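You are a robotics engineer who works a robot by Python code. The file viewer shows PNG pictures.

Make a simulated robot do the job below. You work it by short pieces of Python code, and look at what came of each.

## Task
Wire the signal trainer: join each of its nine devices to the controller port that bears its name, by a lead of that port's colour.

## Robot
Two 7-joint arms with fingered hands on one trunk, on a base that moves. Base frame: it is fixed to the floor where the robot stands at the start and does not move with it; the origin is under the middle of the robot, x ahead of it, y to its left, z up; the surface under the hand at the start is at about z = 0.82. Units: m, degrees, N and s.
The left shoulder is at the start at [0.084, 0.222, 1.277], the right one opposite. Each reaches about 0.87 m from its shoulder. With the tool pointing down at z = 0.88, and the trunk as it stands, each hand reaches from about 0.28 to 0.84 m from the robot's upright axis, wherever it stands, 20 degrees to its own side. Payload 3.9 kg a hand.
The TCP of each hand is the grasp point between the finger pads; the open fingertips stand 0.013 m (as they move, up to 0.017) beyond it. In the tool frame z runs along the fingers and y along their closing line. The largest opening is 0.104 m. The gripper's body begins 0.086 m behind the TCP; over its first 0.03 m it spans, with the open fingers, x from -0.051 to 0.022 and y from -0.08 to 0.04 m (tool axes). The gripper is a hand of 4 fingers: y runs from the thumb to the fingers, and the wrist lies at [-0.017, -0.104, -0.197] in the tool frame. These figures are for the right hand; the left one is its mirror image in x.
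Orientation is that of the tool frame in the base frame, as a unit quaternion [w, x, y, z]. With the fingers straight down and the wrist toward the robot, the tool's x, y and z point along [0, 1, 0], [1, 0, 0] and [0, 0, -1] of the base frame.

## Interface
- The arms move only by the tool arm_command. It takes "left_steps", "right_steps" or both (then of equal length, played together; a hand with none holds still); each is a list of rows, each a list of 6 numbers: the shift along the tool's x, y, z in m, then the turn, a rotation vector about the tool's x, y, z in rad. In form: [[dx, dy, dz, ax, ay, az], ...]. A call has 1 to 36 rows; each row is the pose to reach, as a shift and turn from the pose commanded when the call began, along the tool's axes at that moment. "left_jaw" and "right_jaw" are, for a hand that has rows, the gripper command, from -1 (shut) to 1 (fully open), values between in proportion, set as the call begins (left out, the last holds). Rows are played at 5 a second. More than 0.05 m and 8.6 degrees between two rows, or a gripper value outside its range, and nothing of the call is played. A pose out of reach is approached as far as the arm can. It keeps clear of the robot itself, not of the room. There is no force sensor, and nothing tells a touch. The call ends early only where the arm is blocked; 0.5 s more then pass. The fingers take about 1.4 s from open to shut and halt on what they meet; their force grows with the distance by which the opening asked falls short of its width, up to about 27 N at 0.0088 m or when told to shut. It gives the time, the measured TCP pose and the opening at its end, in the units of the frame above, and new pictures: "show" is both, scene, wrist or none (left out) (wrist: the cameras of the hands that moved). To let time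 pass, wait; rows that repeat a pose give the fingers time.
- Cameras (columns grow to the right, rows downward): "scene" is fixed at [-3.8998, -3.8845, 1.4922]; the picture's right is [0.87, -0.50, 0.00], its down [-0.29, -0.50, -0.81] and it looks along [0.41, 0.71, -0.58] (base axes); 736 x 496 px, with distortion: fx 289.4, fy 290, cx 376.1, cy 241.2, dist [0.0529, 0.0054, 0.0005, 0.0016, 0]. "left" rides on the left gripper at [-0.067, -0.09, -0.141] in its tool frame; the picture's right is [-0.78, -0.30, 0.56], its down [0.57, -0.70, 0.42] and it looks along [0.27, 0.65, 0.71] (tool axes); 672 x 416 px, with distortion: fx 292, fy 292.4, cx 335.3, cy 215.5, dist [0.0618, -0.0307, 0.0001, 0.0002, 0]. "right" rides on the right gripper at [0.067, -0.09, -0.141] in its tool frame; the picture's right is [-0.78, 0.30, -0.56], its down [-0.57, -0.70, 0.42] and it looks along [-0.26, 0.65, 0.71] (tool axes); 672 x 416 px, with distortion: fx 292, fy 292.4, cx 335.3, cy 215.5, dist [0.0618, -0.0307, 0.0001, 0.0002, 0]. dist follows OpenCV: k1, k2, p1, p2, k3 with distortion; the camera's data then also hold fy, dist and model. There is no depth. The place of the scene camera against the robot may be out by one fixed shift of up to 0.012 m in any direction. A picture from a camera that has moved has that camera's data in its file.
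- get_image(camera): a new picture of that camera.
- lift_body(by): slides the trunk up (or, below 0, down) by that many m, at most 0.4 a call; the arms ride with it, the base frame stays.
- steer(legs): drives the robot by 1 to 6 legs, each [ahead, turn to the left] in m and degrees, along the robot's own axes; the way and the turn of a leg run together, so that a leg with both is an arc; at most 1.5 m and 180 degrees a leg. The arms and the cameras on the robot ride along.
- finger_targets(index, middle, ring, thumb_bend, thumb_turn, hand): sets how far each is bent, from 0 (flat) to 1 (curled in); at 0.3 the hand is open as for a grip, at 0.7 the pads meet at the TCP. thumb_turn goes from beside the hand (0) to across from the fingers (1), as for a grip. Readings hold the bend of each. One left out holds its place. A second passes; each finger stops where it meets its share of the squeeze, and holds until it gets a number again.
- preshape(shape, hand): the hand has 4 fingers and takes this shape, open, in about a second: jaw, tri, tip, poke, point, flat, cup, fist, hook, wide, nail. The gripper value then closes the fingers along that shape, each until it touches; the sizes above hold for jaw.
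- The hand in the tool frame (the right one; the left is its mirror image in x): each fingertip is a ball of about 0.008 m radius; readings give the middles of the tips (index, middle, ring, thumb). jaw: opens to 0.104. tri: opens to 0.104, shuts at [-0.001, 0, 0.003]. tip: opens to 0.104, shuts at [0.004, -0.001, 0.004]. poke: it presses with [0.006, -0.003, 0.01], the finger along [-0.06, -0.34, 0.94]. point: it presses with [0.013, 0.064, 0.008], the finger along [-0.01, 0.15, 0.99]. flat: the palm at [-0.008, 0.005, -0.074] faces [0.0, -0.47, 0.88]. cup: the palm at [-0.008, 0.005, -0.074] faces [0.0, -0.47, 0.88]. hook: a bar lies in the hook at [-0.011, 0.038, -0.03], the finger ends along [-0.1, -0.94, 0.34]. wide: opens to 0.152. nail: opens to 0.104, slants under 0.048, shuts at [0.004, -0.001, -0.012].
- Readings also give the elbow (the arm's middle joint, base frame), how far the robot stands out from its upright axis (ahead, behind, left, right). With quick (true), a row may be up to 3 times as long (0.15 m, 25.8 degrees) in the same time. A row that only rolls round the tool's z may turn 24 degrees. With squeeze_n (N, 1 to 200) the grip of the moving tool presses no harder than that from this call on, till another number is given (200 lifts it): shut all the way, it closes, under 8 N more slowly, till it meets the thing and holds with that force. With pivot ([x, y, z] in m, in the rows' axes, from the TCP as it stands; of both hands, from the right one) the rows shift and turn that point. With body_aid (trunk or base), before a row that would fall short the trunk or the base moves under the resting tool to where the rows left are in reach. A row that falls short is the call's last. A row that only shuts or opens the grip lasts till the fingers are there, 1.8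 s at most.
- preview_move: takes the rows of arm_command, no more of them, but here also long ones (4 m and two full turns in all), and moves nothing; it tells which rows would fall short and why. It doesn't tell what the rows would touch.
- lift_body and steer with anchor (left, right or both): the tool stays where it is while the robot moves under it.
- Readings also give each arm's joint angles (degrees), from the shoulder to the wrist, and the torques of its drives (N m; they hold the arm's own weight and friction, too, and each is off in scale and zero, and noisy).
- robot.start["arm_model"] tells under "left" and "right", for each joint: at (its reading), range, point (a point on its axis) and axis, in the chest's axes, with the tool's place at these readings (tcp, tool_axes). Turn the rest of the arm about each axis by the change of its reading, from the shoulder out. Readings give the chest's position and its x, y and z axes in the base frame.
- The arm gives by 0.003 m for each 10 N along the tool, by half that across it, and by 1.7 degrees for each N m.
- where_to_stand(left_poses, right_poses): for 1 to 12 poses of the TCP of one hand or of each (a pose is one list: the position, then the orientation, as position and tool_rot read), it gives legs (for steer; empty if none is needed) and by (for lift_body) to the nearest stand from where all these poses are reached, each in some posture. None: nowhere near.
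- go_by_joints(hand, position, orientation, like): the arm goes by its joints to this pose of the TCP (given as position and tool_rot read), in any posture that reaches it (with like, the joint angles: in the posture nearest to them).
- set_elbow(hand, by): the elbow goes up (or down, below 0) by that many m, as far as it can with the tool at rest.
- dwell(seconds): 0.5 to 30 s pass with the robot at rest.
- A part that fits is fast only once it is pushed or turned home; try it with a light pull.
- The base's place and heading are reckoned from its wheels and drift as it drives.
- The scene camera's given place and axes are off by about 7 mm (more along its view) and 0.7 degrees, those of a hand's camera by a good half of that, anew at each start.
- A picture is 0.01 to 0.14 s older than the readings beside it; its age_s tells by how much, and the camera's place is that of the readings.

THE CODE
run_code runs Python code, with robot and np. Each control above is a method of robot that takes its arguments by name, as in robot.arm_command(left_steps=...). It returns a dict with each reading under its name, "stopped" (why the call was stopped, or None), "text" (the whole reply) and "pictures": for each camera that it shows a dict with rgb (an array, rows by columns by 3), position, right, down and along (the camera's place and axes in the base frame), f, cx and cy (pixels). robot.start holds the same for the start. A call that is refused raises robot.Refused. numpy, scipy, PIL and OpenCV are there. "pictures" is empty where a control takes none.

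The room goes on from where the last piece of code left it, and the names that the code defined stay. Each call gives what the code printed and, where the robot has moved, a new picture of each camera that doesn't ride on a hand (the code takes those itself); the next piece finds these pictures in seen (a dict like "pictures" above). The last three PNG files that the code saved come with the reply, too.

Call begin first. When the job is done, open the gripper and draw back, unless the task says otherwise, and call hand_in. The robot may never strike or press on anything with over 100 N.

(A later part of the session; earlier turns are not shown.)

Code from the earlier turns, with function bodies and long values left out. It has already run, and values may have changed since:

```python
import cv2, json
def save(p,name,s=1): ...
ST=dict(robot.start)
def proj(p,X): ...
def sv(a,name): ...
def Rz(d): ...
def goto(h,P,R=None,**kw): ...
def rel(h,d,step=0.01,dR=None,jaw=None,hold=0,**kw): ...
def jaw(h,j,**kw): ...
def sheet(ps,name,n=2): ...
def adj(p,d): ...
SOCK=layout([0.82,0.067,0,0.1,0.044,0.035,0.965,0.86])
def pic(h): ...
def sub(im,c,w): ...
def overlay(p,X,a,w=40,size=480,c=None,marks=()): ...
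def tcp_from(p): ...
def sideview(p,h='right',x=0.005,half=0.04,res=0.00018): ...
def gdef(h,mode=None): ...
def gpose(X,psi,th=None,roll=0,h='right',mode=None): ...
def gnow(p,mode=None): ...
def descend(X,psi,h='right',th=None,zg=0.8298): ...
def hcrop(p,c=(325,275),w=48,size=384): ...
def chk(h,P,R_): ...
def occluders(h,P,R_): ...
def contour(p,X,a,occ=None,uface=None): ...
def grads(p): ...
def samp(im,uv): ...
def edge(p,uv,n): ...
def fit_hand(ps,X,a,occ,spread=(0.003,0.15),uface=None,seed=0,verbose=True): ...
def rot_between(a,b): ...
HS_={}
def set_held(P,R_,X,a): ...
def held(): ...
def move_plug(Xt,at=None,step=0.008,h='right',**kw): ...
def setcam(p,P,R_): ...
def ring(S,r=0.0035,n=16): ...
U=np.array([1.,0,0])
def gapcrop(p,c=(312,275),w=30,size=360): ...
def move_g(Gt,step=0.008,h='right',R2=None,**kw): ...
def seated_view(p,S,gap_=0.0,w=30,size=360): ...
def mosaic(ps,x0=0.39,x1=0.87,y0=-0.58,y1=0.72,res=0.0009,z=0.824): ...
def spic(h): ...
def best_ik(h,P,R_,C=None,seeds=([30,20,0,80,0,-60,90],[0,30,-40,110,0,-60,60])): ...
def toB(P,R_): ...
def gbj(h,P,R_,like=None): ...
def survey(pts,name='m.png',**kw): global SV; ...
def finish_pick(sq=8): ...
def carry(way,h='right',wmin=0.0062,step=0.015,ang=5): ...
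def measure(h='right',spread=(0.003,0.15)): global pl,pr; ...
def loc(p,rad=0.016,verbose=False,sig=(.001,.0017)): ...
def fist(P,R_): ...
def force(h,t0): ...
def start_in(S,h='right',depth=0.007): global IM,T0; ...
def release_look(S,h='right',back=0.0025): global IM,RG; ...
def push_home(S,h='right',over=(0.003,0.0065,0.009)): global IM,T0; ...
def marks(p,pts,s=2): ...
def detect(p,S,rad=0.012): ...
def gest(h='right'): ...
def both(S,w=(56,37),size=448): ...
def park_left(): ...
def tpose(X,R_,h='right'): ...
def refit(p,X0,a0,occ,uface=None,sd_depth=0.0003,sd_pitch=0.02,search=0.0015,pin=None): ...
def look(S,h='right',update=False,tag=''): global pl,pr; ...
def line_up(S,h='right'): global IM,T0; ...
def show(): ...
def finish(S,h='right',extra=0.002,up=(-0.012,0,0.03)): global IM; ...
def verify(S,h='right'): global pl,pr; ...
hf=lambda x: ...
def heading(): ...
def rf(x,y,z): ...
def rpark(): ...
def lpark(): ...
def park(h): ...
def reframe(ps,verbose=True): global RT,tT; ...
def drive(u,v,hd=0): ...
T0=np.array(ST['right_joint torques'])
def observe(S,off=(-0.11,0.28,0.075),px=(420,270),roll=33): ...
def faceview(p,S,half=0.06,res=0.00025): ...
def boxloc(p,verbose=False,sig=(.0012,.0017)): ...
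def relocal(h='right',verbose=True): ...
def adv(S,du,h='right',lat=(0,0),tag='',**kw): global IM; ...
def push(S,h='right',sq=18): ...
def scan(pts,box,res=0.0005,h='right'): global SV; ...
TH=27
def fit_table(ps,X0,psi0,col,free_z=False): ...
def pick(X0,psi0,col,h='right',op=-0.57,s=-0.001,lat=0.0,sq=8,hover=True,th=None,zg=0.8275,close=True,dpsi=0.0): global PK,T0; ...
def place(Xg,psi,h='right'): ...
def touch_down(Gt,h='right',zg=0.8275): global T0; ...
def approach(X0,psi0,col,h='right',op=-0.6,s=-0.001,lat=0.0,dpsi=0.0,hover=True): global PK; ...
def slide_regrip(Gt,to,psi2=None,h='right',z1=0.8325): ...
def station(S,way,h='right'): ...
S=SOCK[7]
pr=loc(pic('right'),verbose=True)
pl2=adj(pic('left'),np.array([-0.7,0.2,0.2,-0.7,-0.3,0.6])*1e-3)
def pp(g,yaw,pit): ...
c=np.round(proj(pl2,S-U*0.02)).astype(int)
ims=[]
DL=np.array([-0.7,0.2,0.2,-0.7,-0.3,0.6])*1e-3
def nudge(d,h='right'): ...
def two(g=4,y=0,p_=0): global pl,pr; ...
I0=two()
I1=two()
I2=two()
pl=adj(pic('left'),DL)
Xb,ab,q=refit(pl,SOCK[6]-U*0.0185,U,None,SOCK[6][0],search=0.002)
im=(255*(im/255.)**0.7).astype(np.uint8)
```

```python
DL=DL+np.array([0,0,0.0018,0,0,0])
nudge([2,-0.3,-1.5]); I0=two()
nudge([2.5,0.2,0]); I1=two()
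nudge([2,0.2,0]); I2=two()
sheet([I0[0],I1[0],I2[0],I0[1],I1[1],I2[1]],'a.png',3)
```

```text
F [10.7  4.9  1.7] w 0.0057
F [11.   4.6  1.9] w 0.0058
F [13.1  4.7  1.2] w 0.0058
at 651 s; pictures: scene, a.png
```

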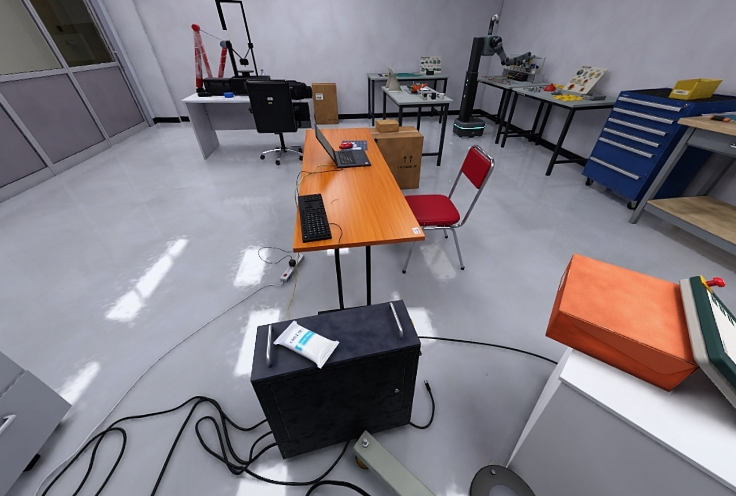

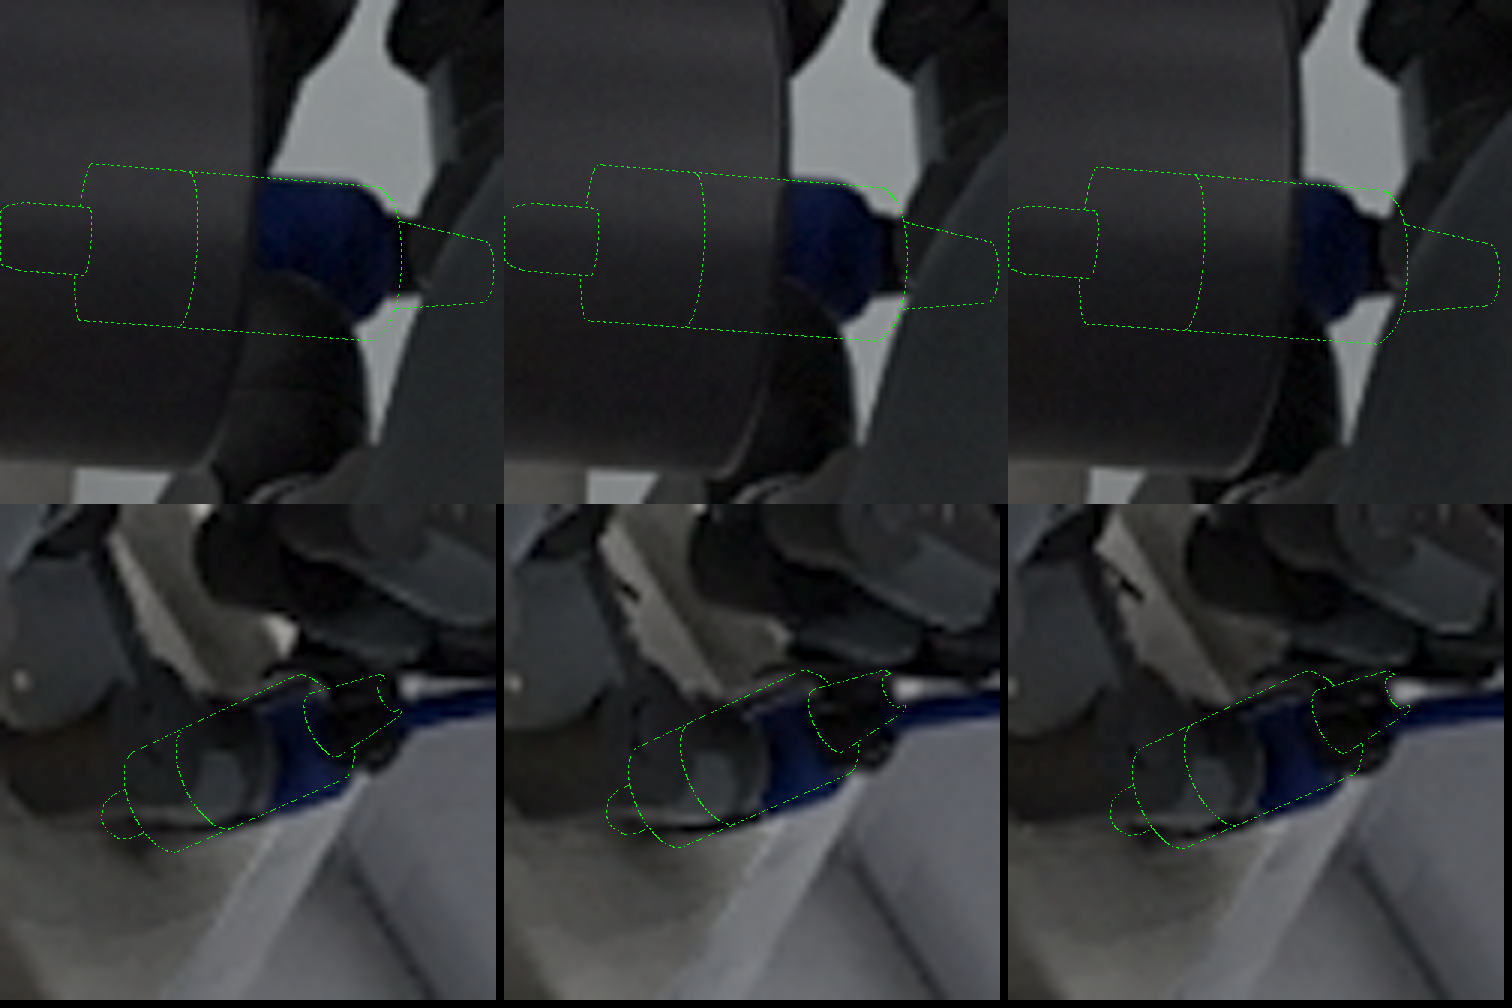

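```python
I0=two(0)
nudge([2,0,0]); I1=two(0)
nudge([1.5,0,0]); I2=two(0)
sheet([I0[0],I1[0],I2[0],I0[1],I1[1],I2[1]],'a.png',3)
```

```text
F [14.9  4.4  1.8] w 0.0058
F [18.   3.7  1.7] w 0.0062
at 652 s; pictures: scene, a.png
```

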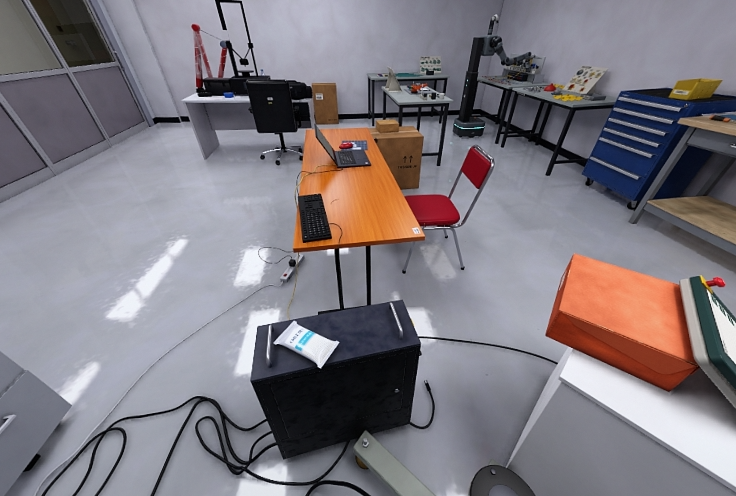

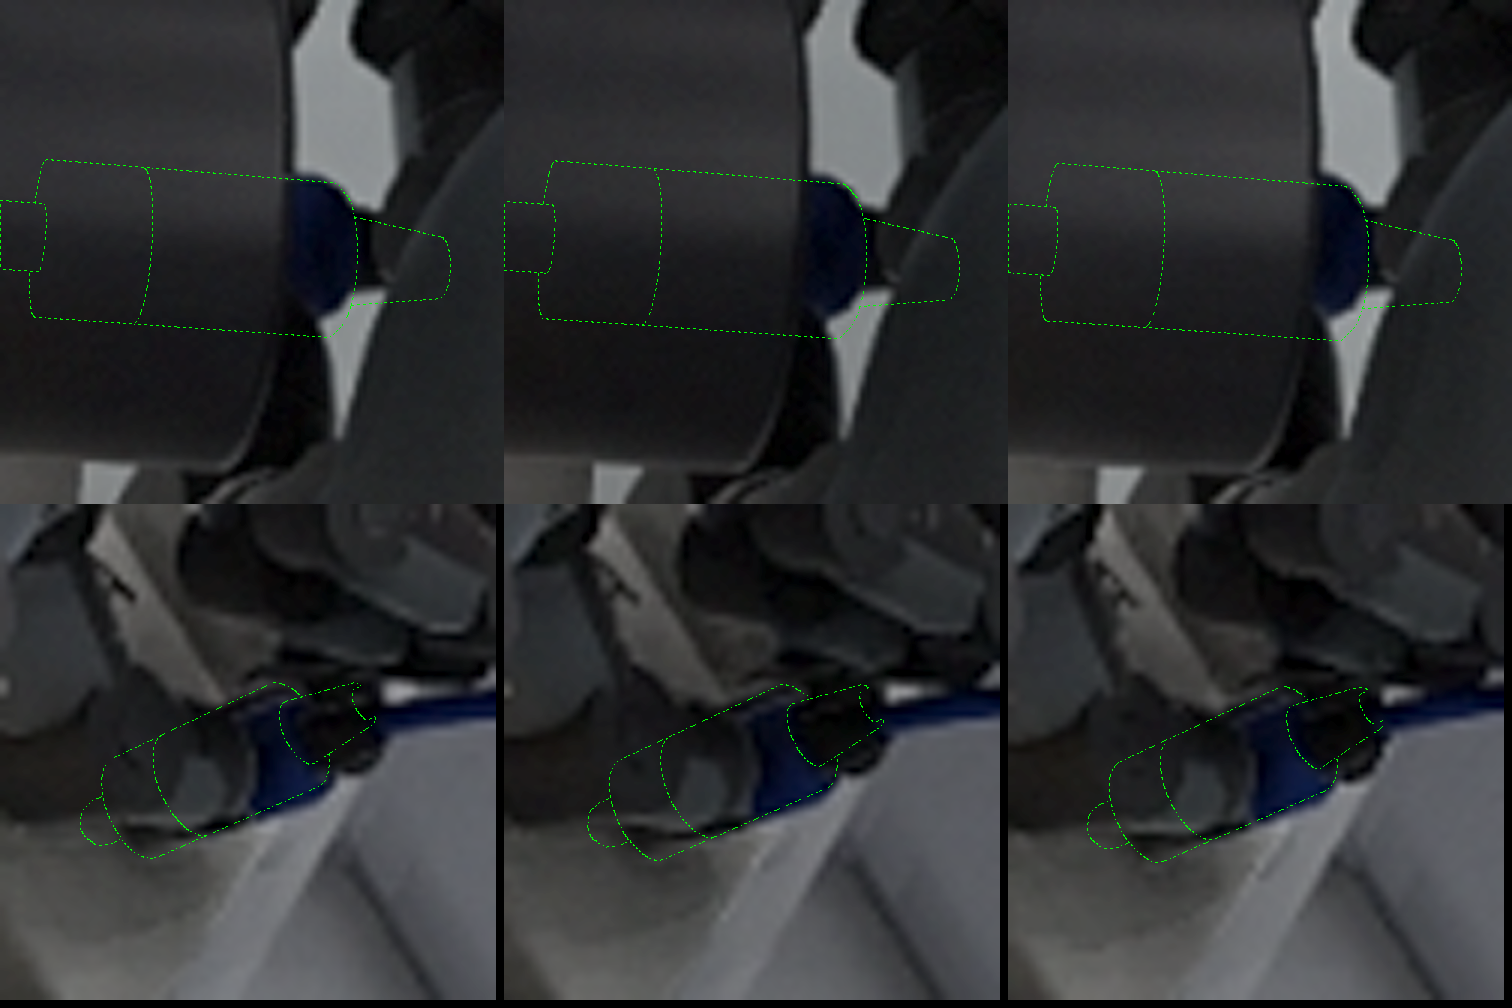

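```python
finish(S,extra=0.0,up=(-0.02,0,0.02))
```

```text
final F [17.8  3.5  1.4]
unloaded F [ 4.   4.2 -0.7]
right loc NONE
left loc NONE
VERIFY gap 1.2 mm, lateral [-0.4 -0.1] q 0.96
at 657 s; pictures: scene, b.png
```

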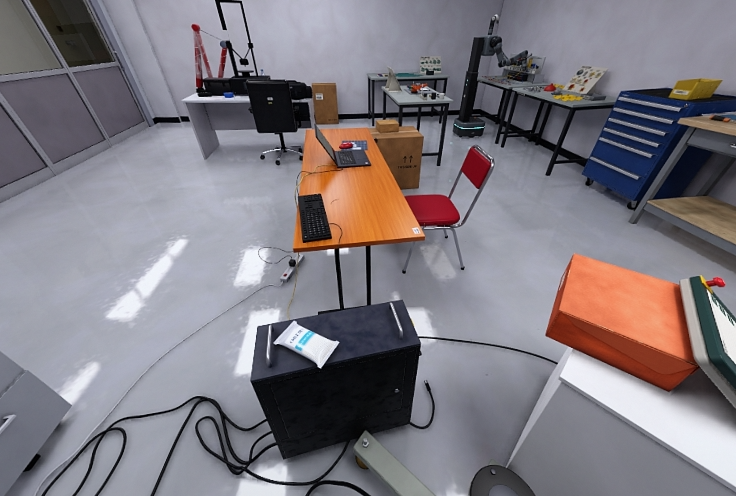

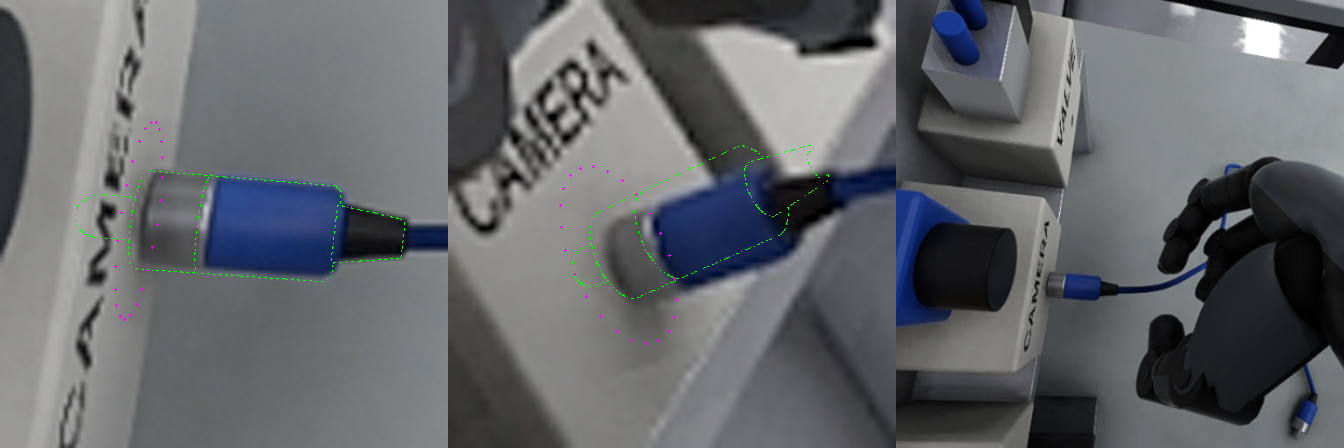

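```python
park('left')
rel('right',[-0.02,0.045,0.0],step=0.02)
def gaps(p,ks):
    ims=[]
    for k in ks:
        X,a,q=refit(p,SOCK[k]-U*0.0185,U,None,SOCK[k][0],search=0.002)
        print(k,'gap %.1f'%((SOCK[k][0]-(X+a*0.0185)[0])*1000),((X-SOCK[k])[1:]*1000).round(1),'q %.2f'%q); ims.append(seated_view(p,SOCK[k],w=42,size=504))
    return ims
p=loc(pic('right'),verbose=True); p=boxloc(p,True)
ims=gaps(p,[6,7]); sheet(ims,'a.png'); save(p,'b.png',2)
```

```text
right loc [8] [-0.4 -0.3 -0.3  0.2 -0.3 -0.1] res 0.01
 boxloc 26 28 [-0.  -0.3  0.  -0.7 -0.1  0. ] cost 5.7
6 gap 0.3 [0.6 0.1] q 0.98
7 gap 0.8 [ 0.6 -0.3] q 0.94
at 662 s; pictures: scene, a.png, b.png
```

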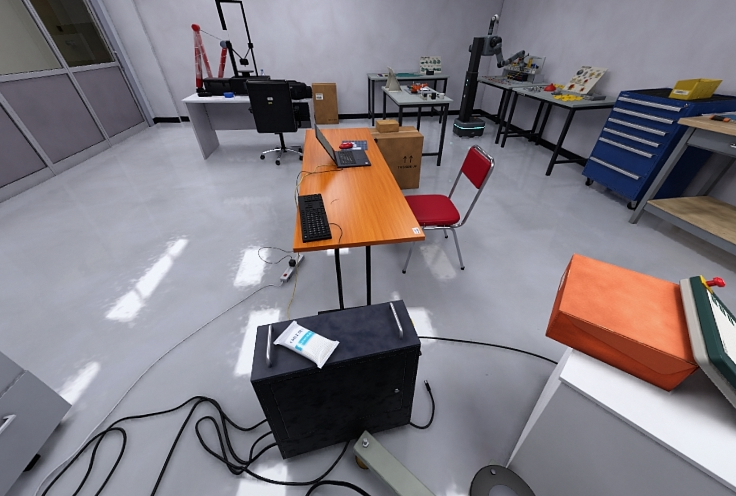

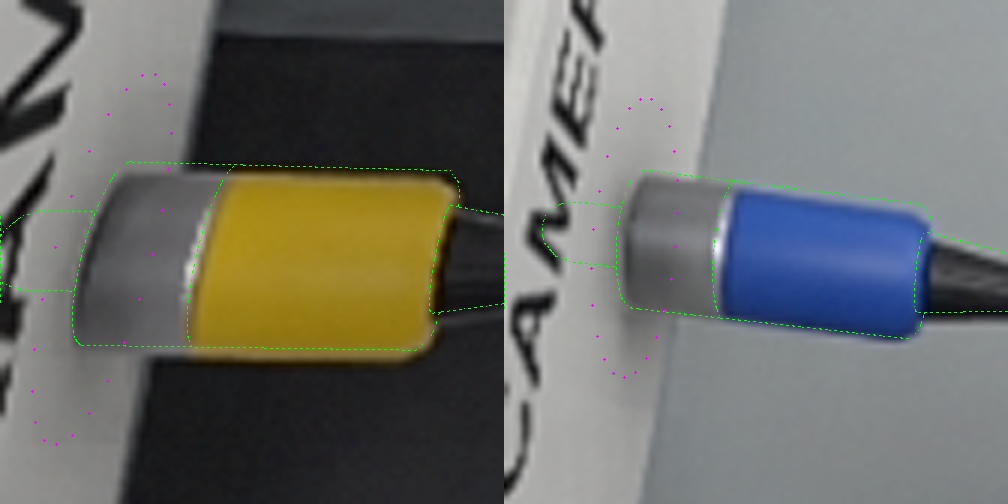

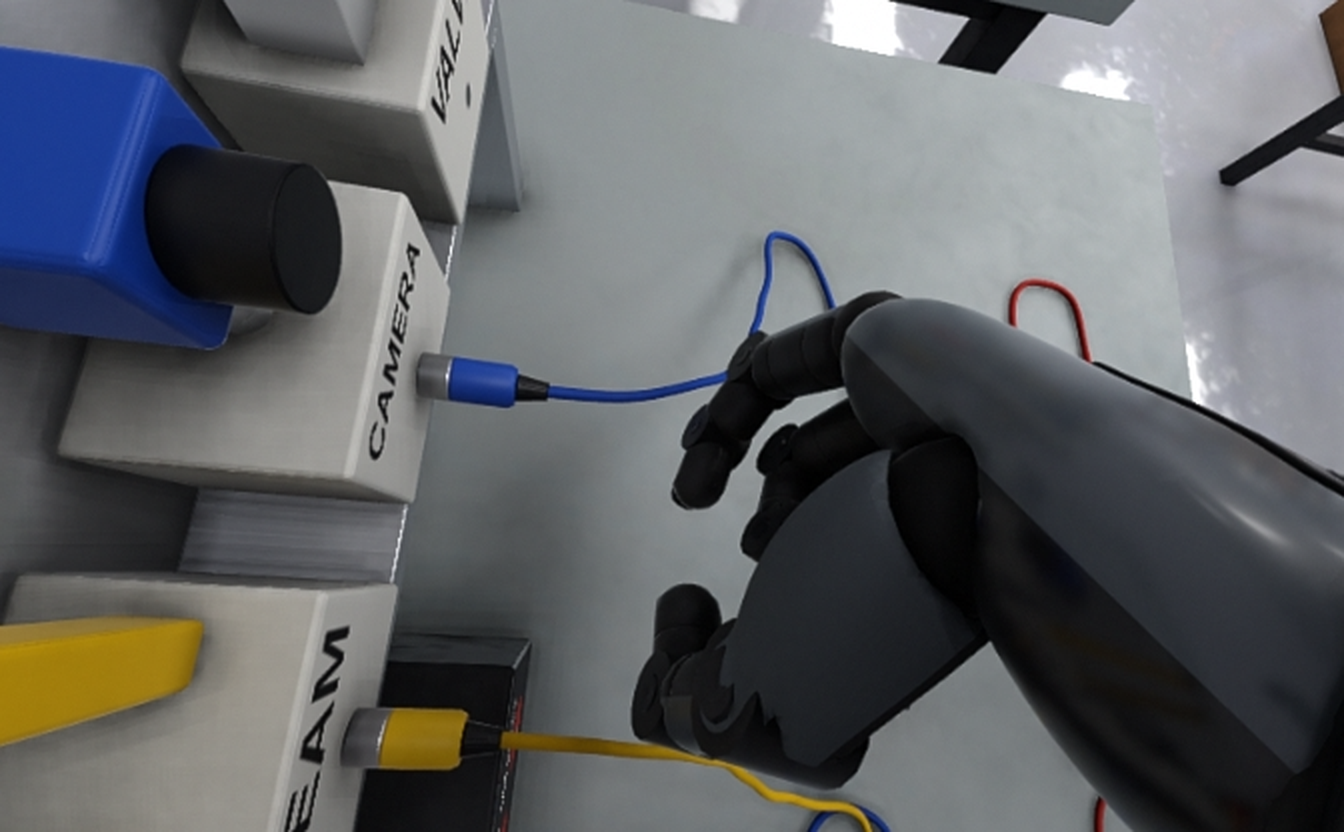

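```python
def topview(S,du=-0.075,dv=0.0):
    goto('right',*gpose([S[0]+du,S[1]+dv,S[2]+0.03],-4,None,20),step=0.02); p=loc(pic('right')); return p
pa=topview(SOCK[7]); pb=topview(SOCK[6])
def faceview(p,S,w=60,s=8):
    c=np.round(proj(p,S-U*0.008)).astype(int)
    im=cv2.resize(sub(p['rgb'],c,w),None,fx=s,fy=s,interpolation=cv2.INTER_CUBIC); return im
def rectify(p,S,zz,u0=-0.04,u1=0.02,v0=-0.05,v1=0.05,res=0.0001):
    uu,vv=np.meshgrid(np.arange(u1,u0,-res),np.arange(v0,v1,res)); W=np.stack([S[0]+uu,S[1]+vv,np.full_like(uu,zz)],-1)
    uv=proj(p,W.reshape(-1,3)).reshape(uu.shape+(2,)).astype(np.float32); return cv2.remap(p['rgb'],uv[...,0],uv[...,1],cv2.INTER_CUBIC)
for p,k in ((pa,7),(pb,6)):
    print(p['position']-SOCK[k]); gaps(p,[k])
    # front top edge and bottom edge of the box
    for zz in (1.0011,0.9295):
        im=rectify(p,SOCK[k],zz,-0.006,0.006,0.015,0.032,0.00005).astype(float).mean(2).mean(0); d=np.abs(np.gradient(cv2.GaussianBlur(im[None],(0,0),4)[0])); print('  edge z',zz,'u off mm',round((0.006-d.argmax()*0.00005)*1000,2), [round((0.006-i*0.00005)*1000,2) for i in range(1,len(d)-1) if d[i]>d[i-1] and d[i]>=d[i+1] and d[i]>0.3*d.max()])
sv(np.hstack([rectify(pa,SOCK[7],0.965),rectify(pb,SOCK[6],0.965)]),'a.png')
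```

```text
[-0.0553  0.008   0.1928]
7 gap 0.9 [ 0.6 -0.2] q 0.93
  edge z 1.0011 u off mm -2.0 [1.95, -0.2, -2.0, -2.95, -3.9, -5.0]
  edge z 0.9295 u off mm 4.8 [4.8]
[-0.0543  0.0101  0.1928]
6 gap 0.7 [ 1.2 -0.2] q 0.98
  edge z 1.0011 u off mm -2.0 [-2.0, -2.9, -3.65, -4.5, -5.3]
  edge z 0.9295 u off mm 4.05 [4.05]
at 665 s; pictures: scene, a.png
```

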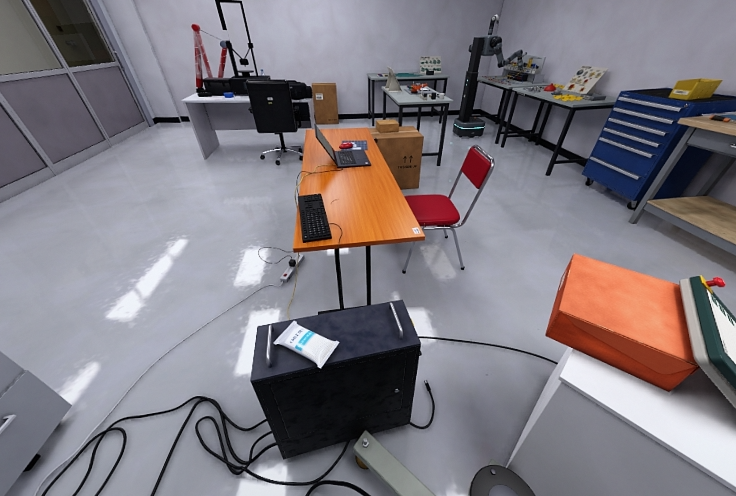

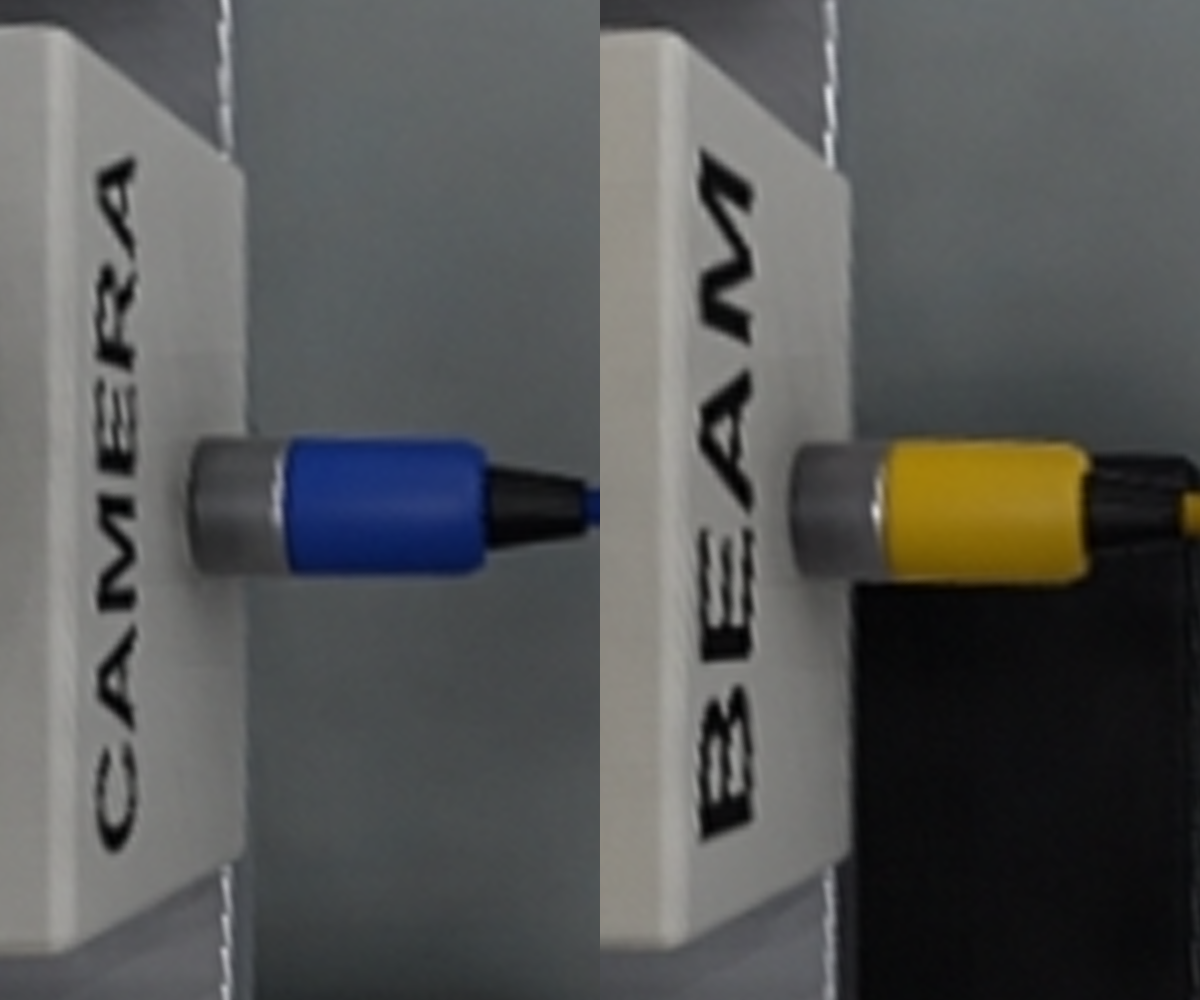

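```python
S=SOCK[7]
def regrip_seated(S,h='right',gap_=0.0007):
    global T0
    jaw(h,-0.55)
    goto(h,*gpose([S[0]-0.075,S[1],S[2]+0.03],-4,None,20),step=0.02)
    p=loc(pic(h)); X,a,q=refit(p,S-U*0.0185,U,None,S[0],search=0.002); print('seen',(X-S)*1000,q)
    P,R_=gpose([0,0,0],-3,None,20,h); g,yw=gdef(h); Rg_=R_@Rz(-yw)
    a_=Rg_@np.array([np.cos(np.radians(TH)),0,np.sin(np.radians(TH))]); dn=Rg_@np.array([-np.sin(np.radians(TH)),0,np.cos(np.radians(TH))])
    G=np.array([X[0],X[1],S[2]])-(a_*0.0015+np.cross(dn,a_)*(-0.0012)+dn*0.003)
    HS_['P'],HS_['R']=tcp_from(p)
    move_g(G+[-0.02,0,0.02],0.012,h,R_); relocal(h); move_g(G+[-0.006,0,0.008],0.006,h); relocal(h); move_g(G,0.004,h)
    T0=np.array(ST[h+'_joint torques']); set_held(HS_['P'],HS_['R'],S-U*(0.0185+gap_),U)
regrip_seated(S)
pr=relocal('right'); sheet([seated_view(pr,S,w=84,size=672),cv2.resize(pr['rgb'],(1086,672))[:,200:872]],'a.png')
```

```text
seen [-19.4817   0.6962  -0.22  ] 0.9428571428571428
right loc NONE
 boxloc 18 28 [-0.  -0.4  3.8 -0.5 -0.  -0. ] cost 3.8
 reloc shift mm [ 0.8527 -1.2793 -4.1439]
right loc NONE
 boxloc 43 52 [-0.4 -0.9 -1.2  0.3 -0.1  0.2] cost 4.8
 reloc shift mm [ 1.1959 -0.0106  2.4331]
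right loc NONE
 boxloc 31 45 [ 0.9 -0.2 -1.8  0.3  0.1 -0.4] cost 6.5
 reloc shift mm [-0.8309  0.6229  1.6255]
at 670 s; pictures: scene, a.png
```

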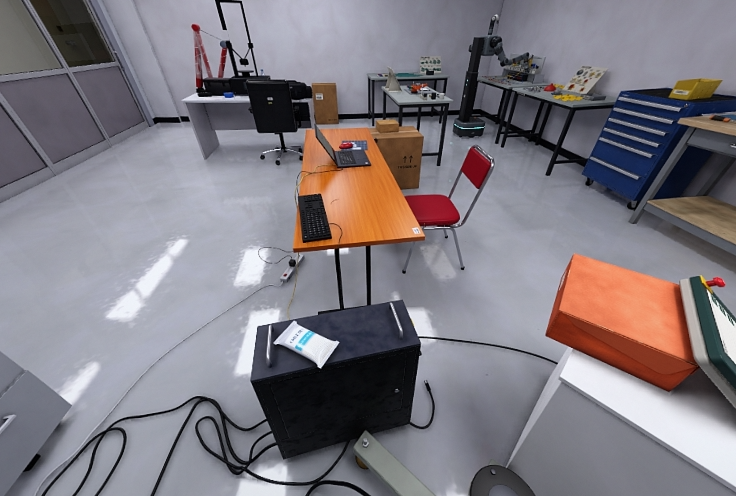

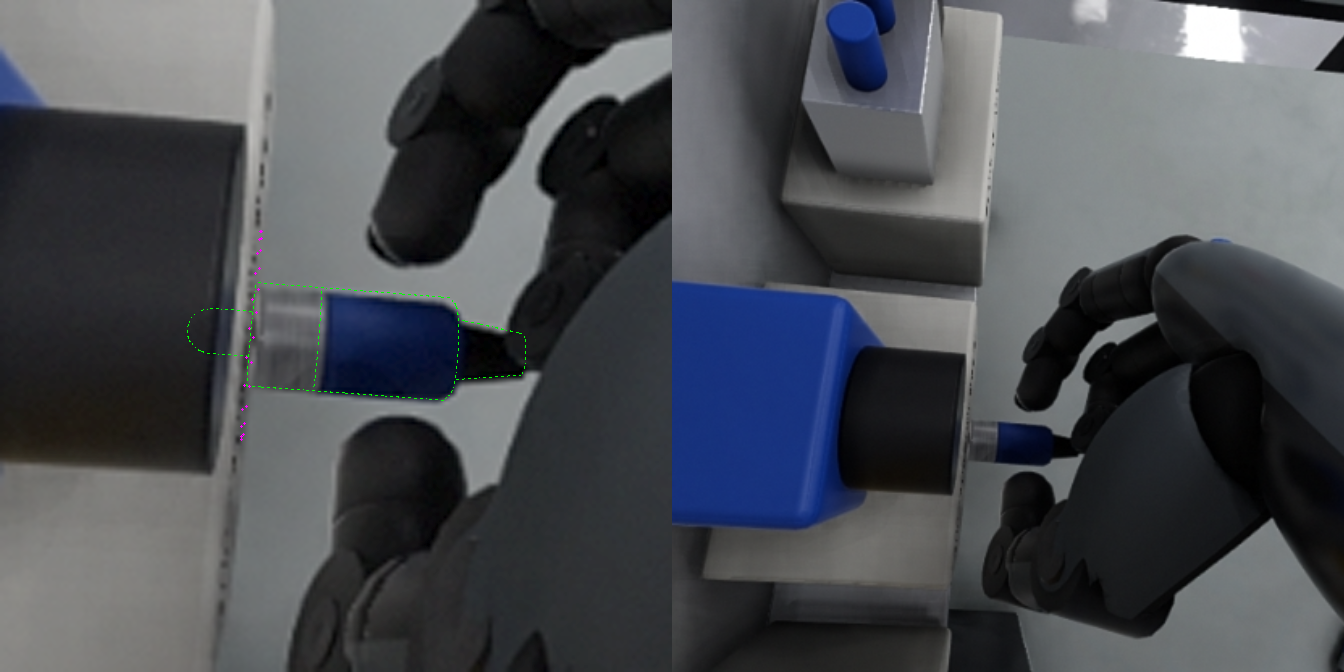

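```python
jaw('right',-1,squeeze_n=8); print(ST['right_width'],force('right',T0).round(1))
def one(w=56,size=448):
    global pr
    pr=relocal('right',verbose=False); return seated_view(pr,S,w=w,size=size)
ims=[one()]
jaw('right',-1,squeeze_n=18); print(ST['right_width'],force('right',T0).round(1)); ims.append(one())
for k in range(4):
    nudge([2.5,0,0]); ims.append(one())
    if force('right',T0)[0]>16: break
sheet(ims,'a.png',3)
```

```text
0.0088 [-0.8  1.7  1.1]
0.0082 [-1.   1.7  1.5]
F [3.7 2.4 1.4] w 0.0068
F [4.8 3.  3.9] w 0.0068
F [9.9 2.6 2.8] w 0.0067
F [13.   2.2  3.2] w 0.0068
at 676 s; pictures: scene, a.png
```

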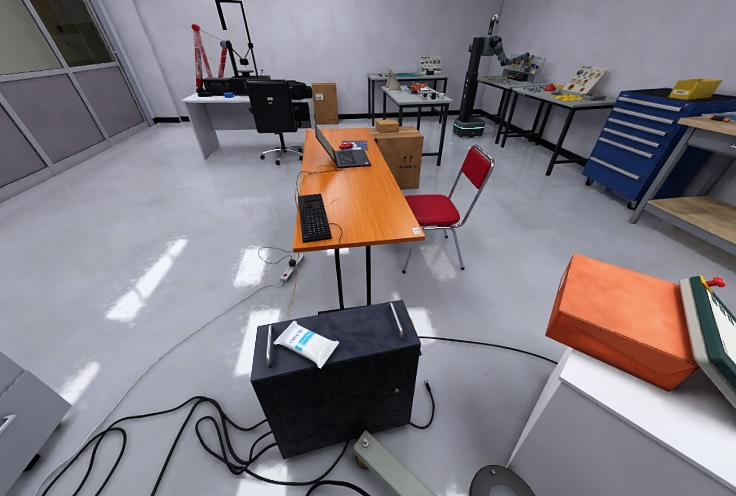

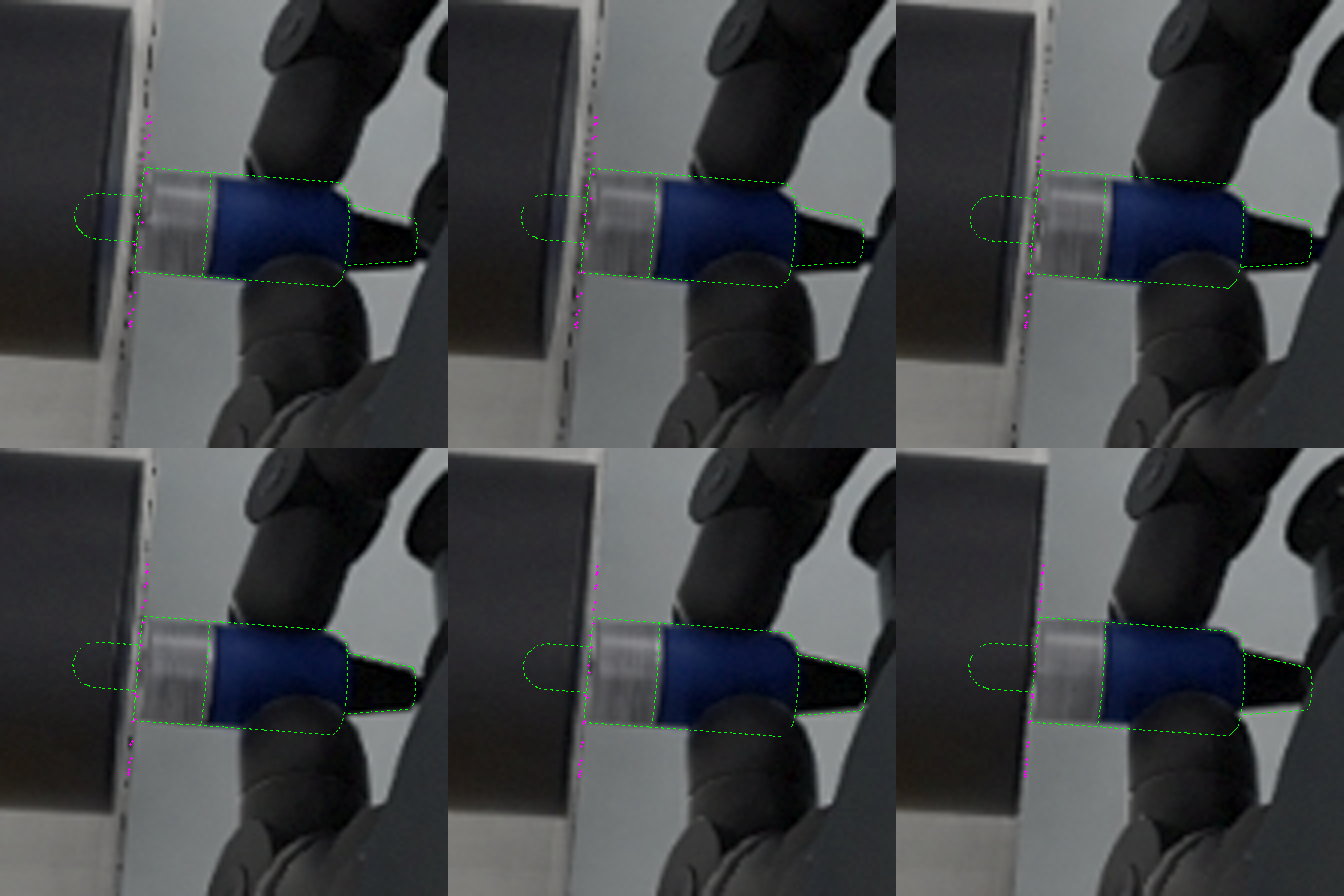

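```python
nudge([2,0,-0.7]); ims=[one()]
nudge([-8,-0.3,-0.3]); ims.append(one())
for k in range(4):
    nudge([-2,0,0]); ims.append(one())
    if force('right',T0)[0]<-3.5: break
sheet(ims,'a.png',3)
```

```text
F [14.5  2.9  2.1] w 0.0068
F [ 1.8  1.4 -0.6] w 0.0059
F [-1.7  1.6  0. ] w 0.0055
F [-5.4  1.6 -0.4] w 0.0041
at 679 s; pictures: scene, a.png
```

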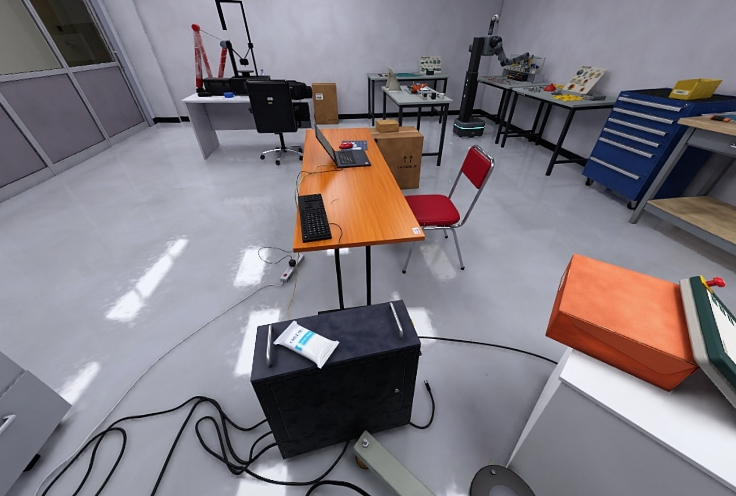

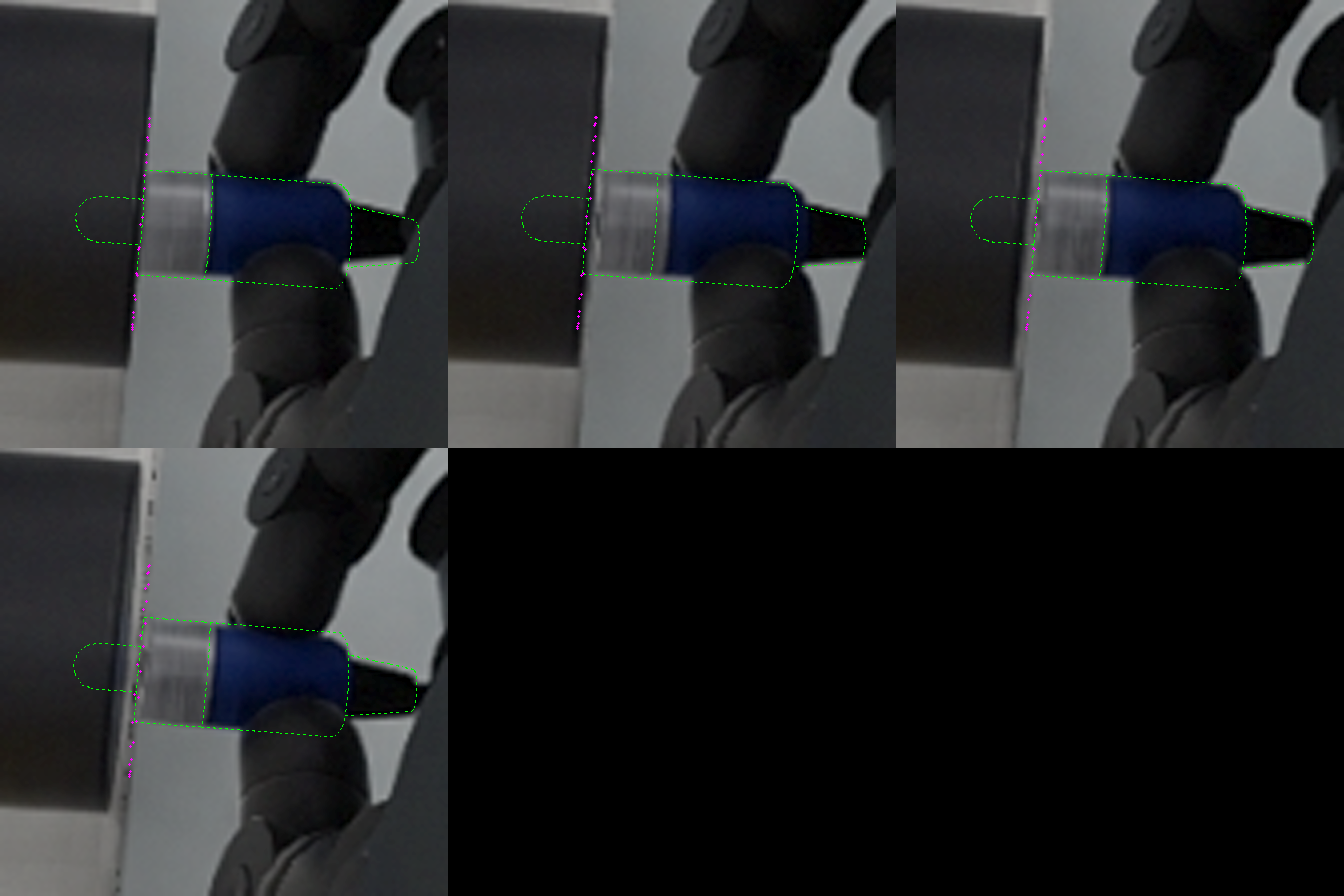

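```python
nudge([5,0,0]); nudge([5,0,0]); nudge([-4,0,0])
jaw('right',-0.55); rel('right',[-0.02,0,0.02],step=0.008); rel('right',[-0.035,0,0.0],step=0.012)
pa=topview(SOCK[7]); gaps(pa,[7])
sv(np.hstack([rectify(pa,SOCK[7],0.965),rectify(pb,SOCK[6],0.965)]),'a.png')
rel('right',[-0.05,0,0.02],step=0.03)
scan([([0.66,-0.20,0.99],90),([0.60,-0.27,0.97],95)],(0.40,0.85,-0.52,0.20))
```

```text
F [3. 3. 1.] w 0.0041
F [10.4  2.7  0.8] w 0.0043
F [4.8 2.7 0.4] w 0.004
7 gap 0.9 [ 0.3 -0.2] q 0.94
at 691 s; pictures: scene, a.png, m.png
```

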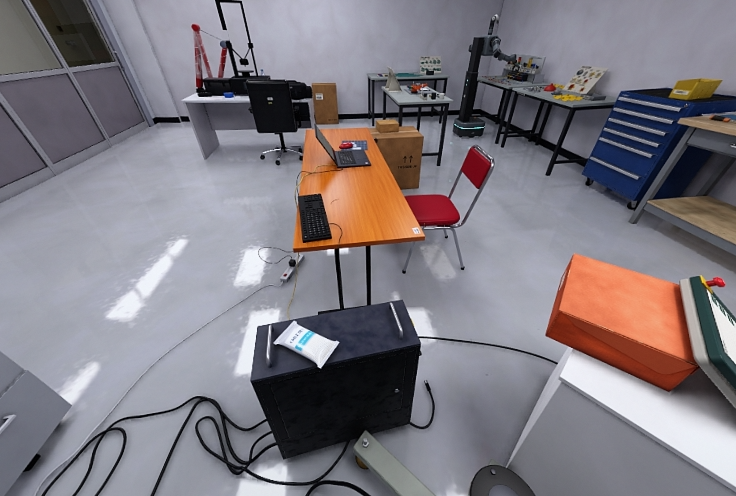

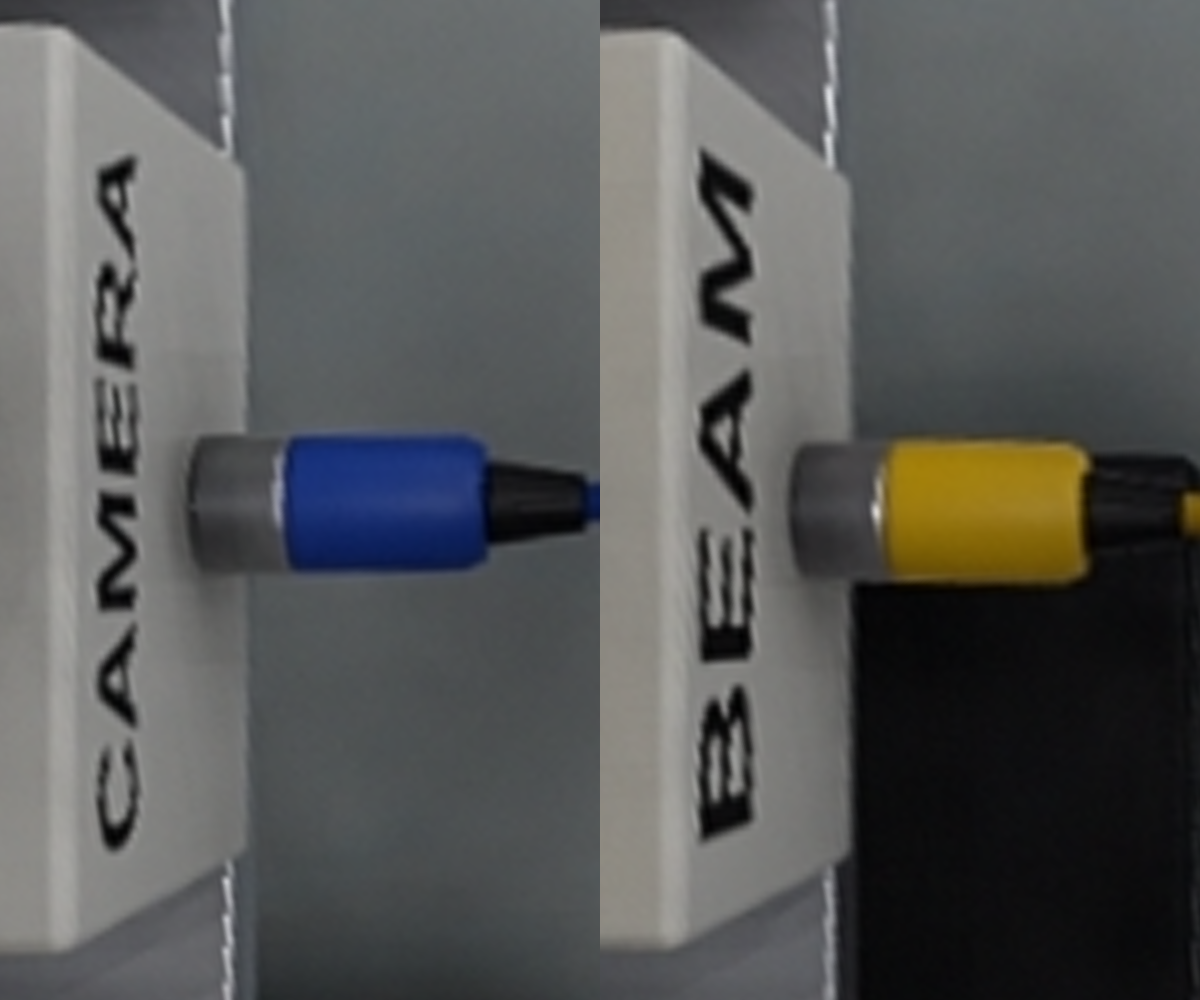

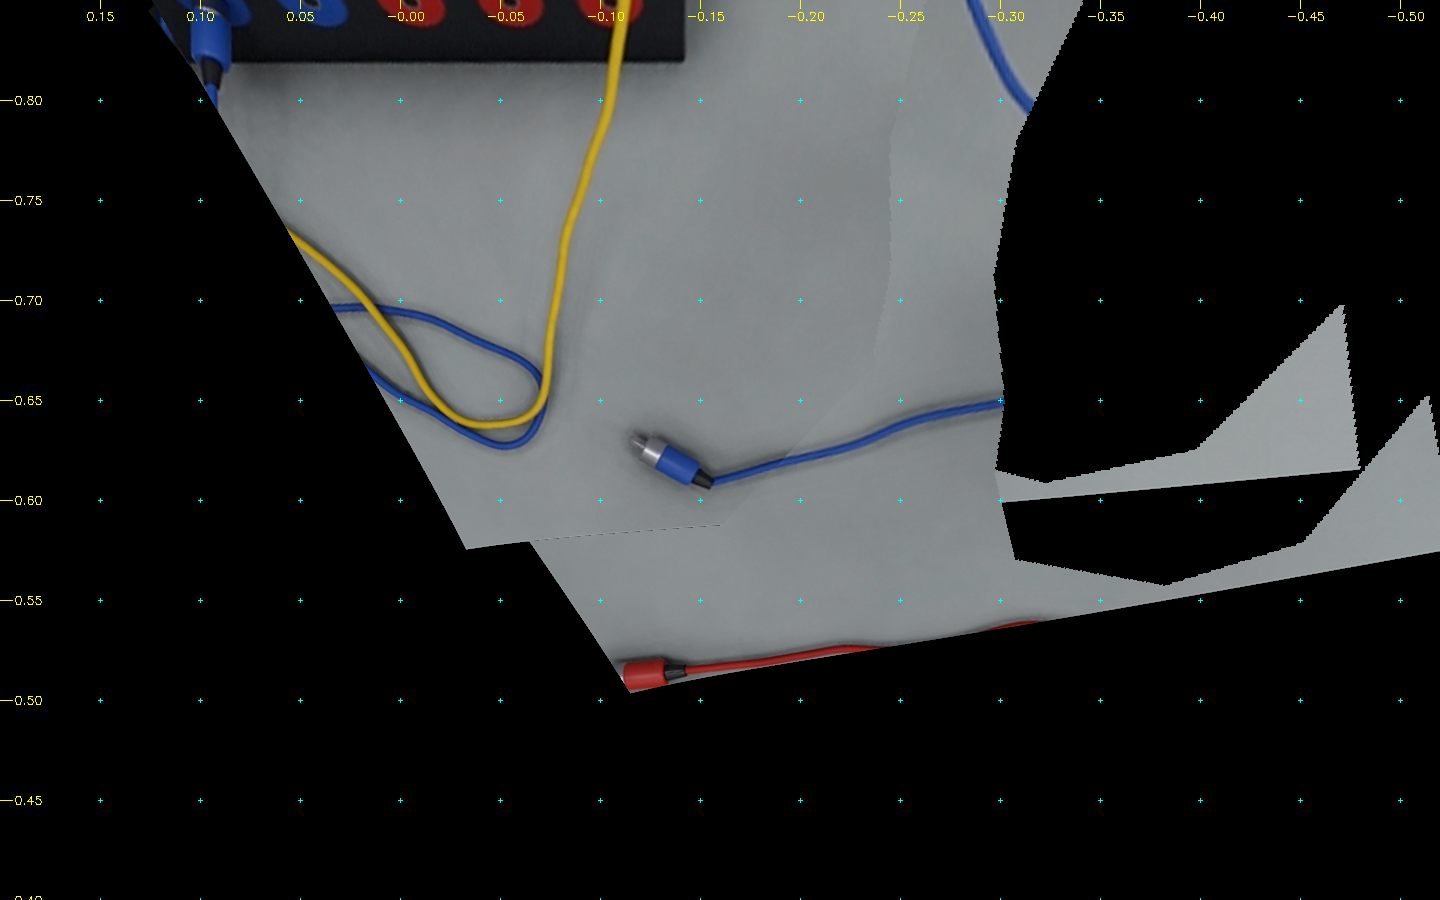

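```python
park('right')
drive(0.195,0.20,0)
ps=[pic('left'),pic('right')]; reframe(ps)
pick((0.619,-0.137),58,'b',op=-0.57)
```

```text
drove [[0.0, 90.03], [0.15, 0.0], [0.0, -90.02]] None [0.2032 0.2016 1.3311] -2.860496156267868
reframe [ 0.0517 -0.449   0.1214] [4, 7] cost 2.9
stand [0.2032 0.2011 1.3311] heading -2.7
 2nd fit [-0.3 -0.6  0. ]
plug at [ 0.6172 -0.1398  0.8268] psi 61.2
  z 0.8275 read 0.8298 F [-1.8 -0.6 -1.9]
down [-25.  32. -16. 107.   3. -38.  76.]
width 0.0125 0.0082 [0.0086, 0.0087, -0.0118] [-0.0001, -0.0164, -0.0132]
at 709 s; pictures: scene, a.png
```

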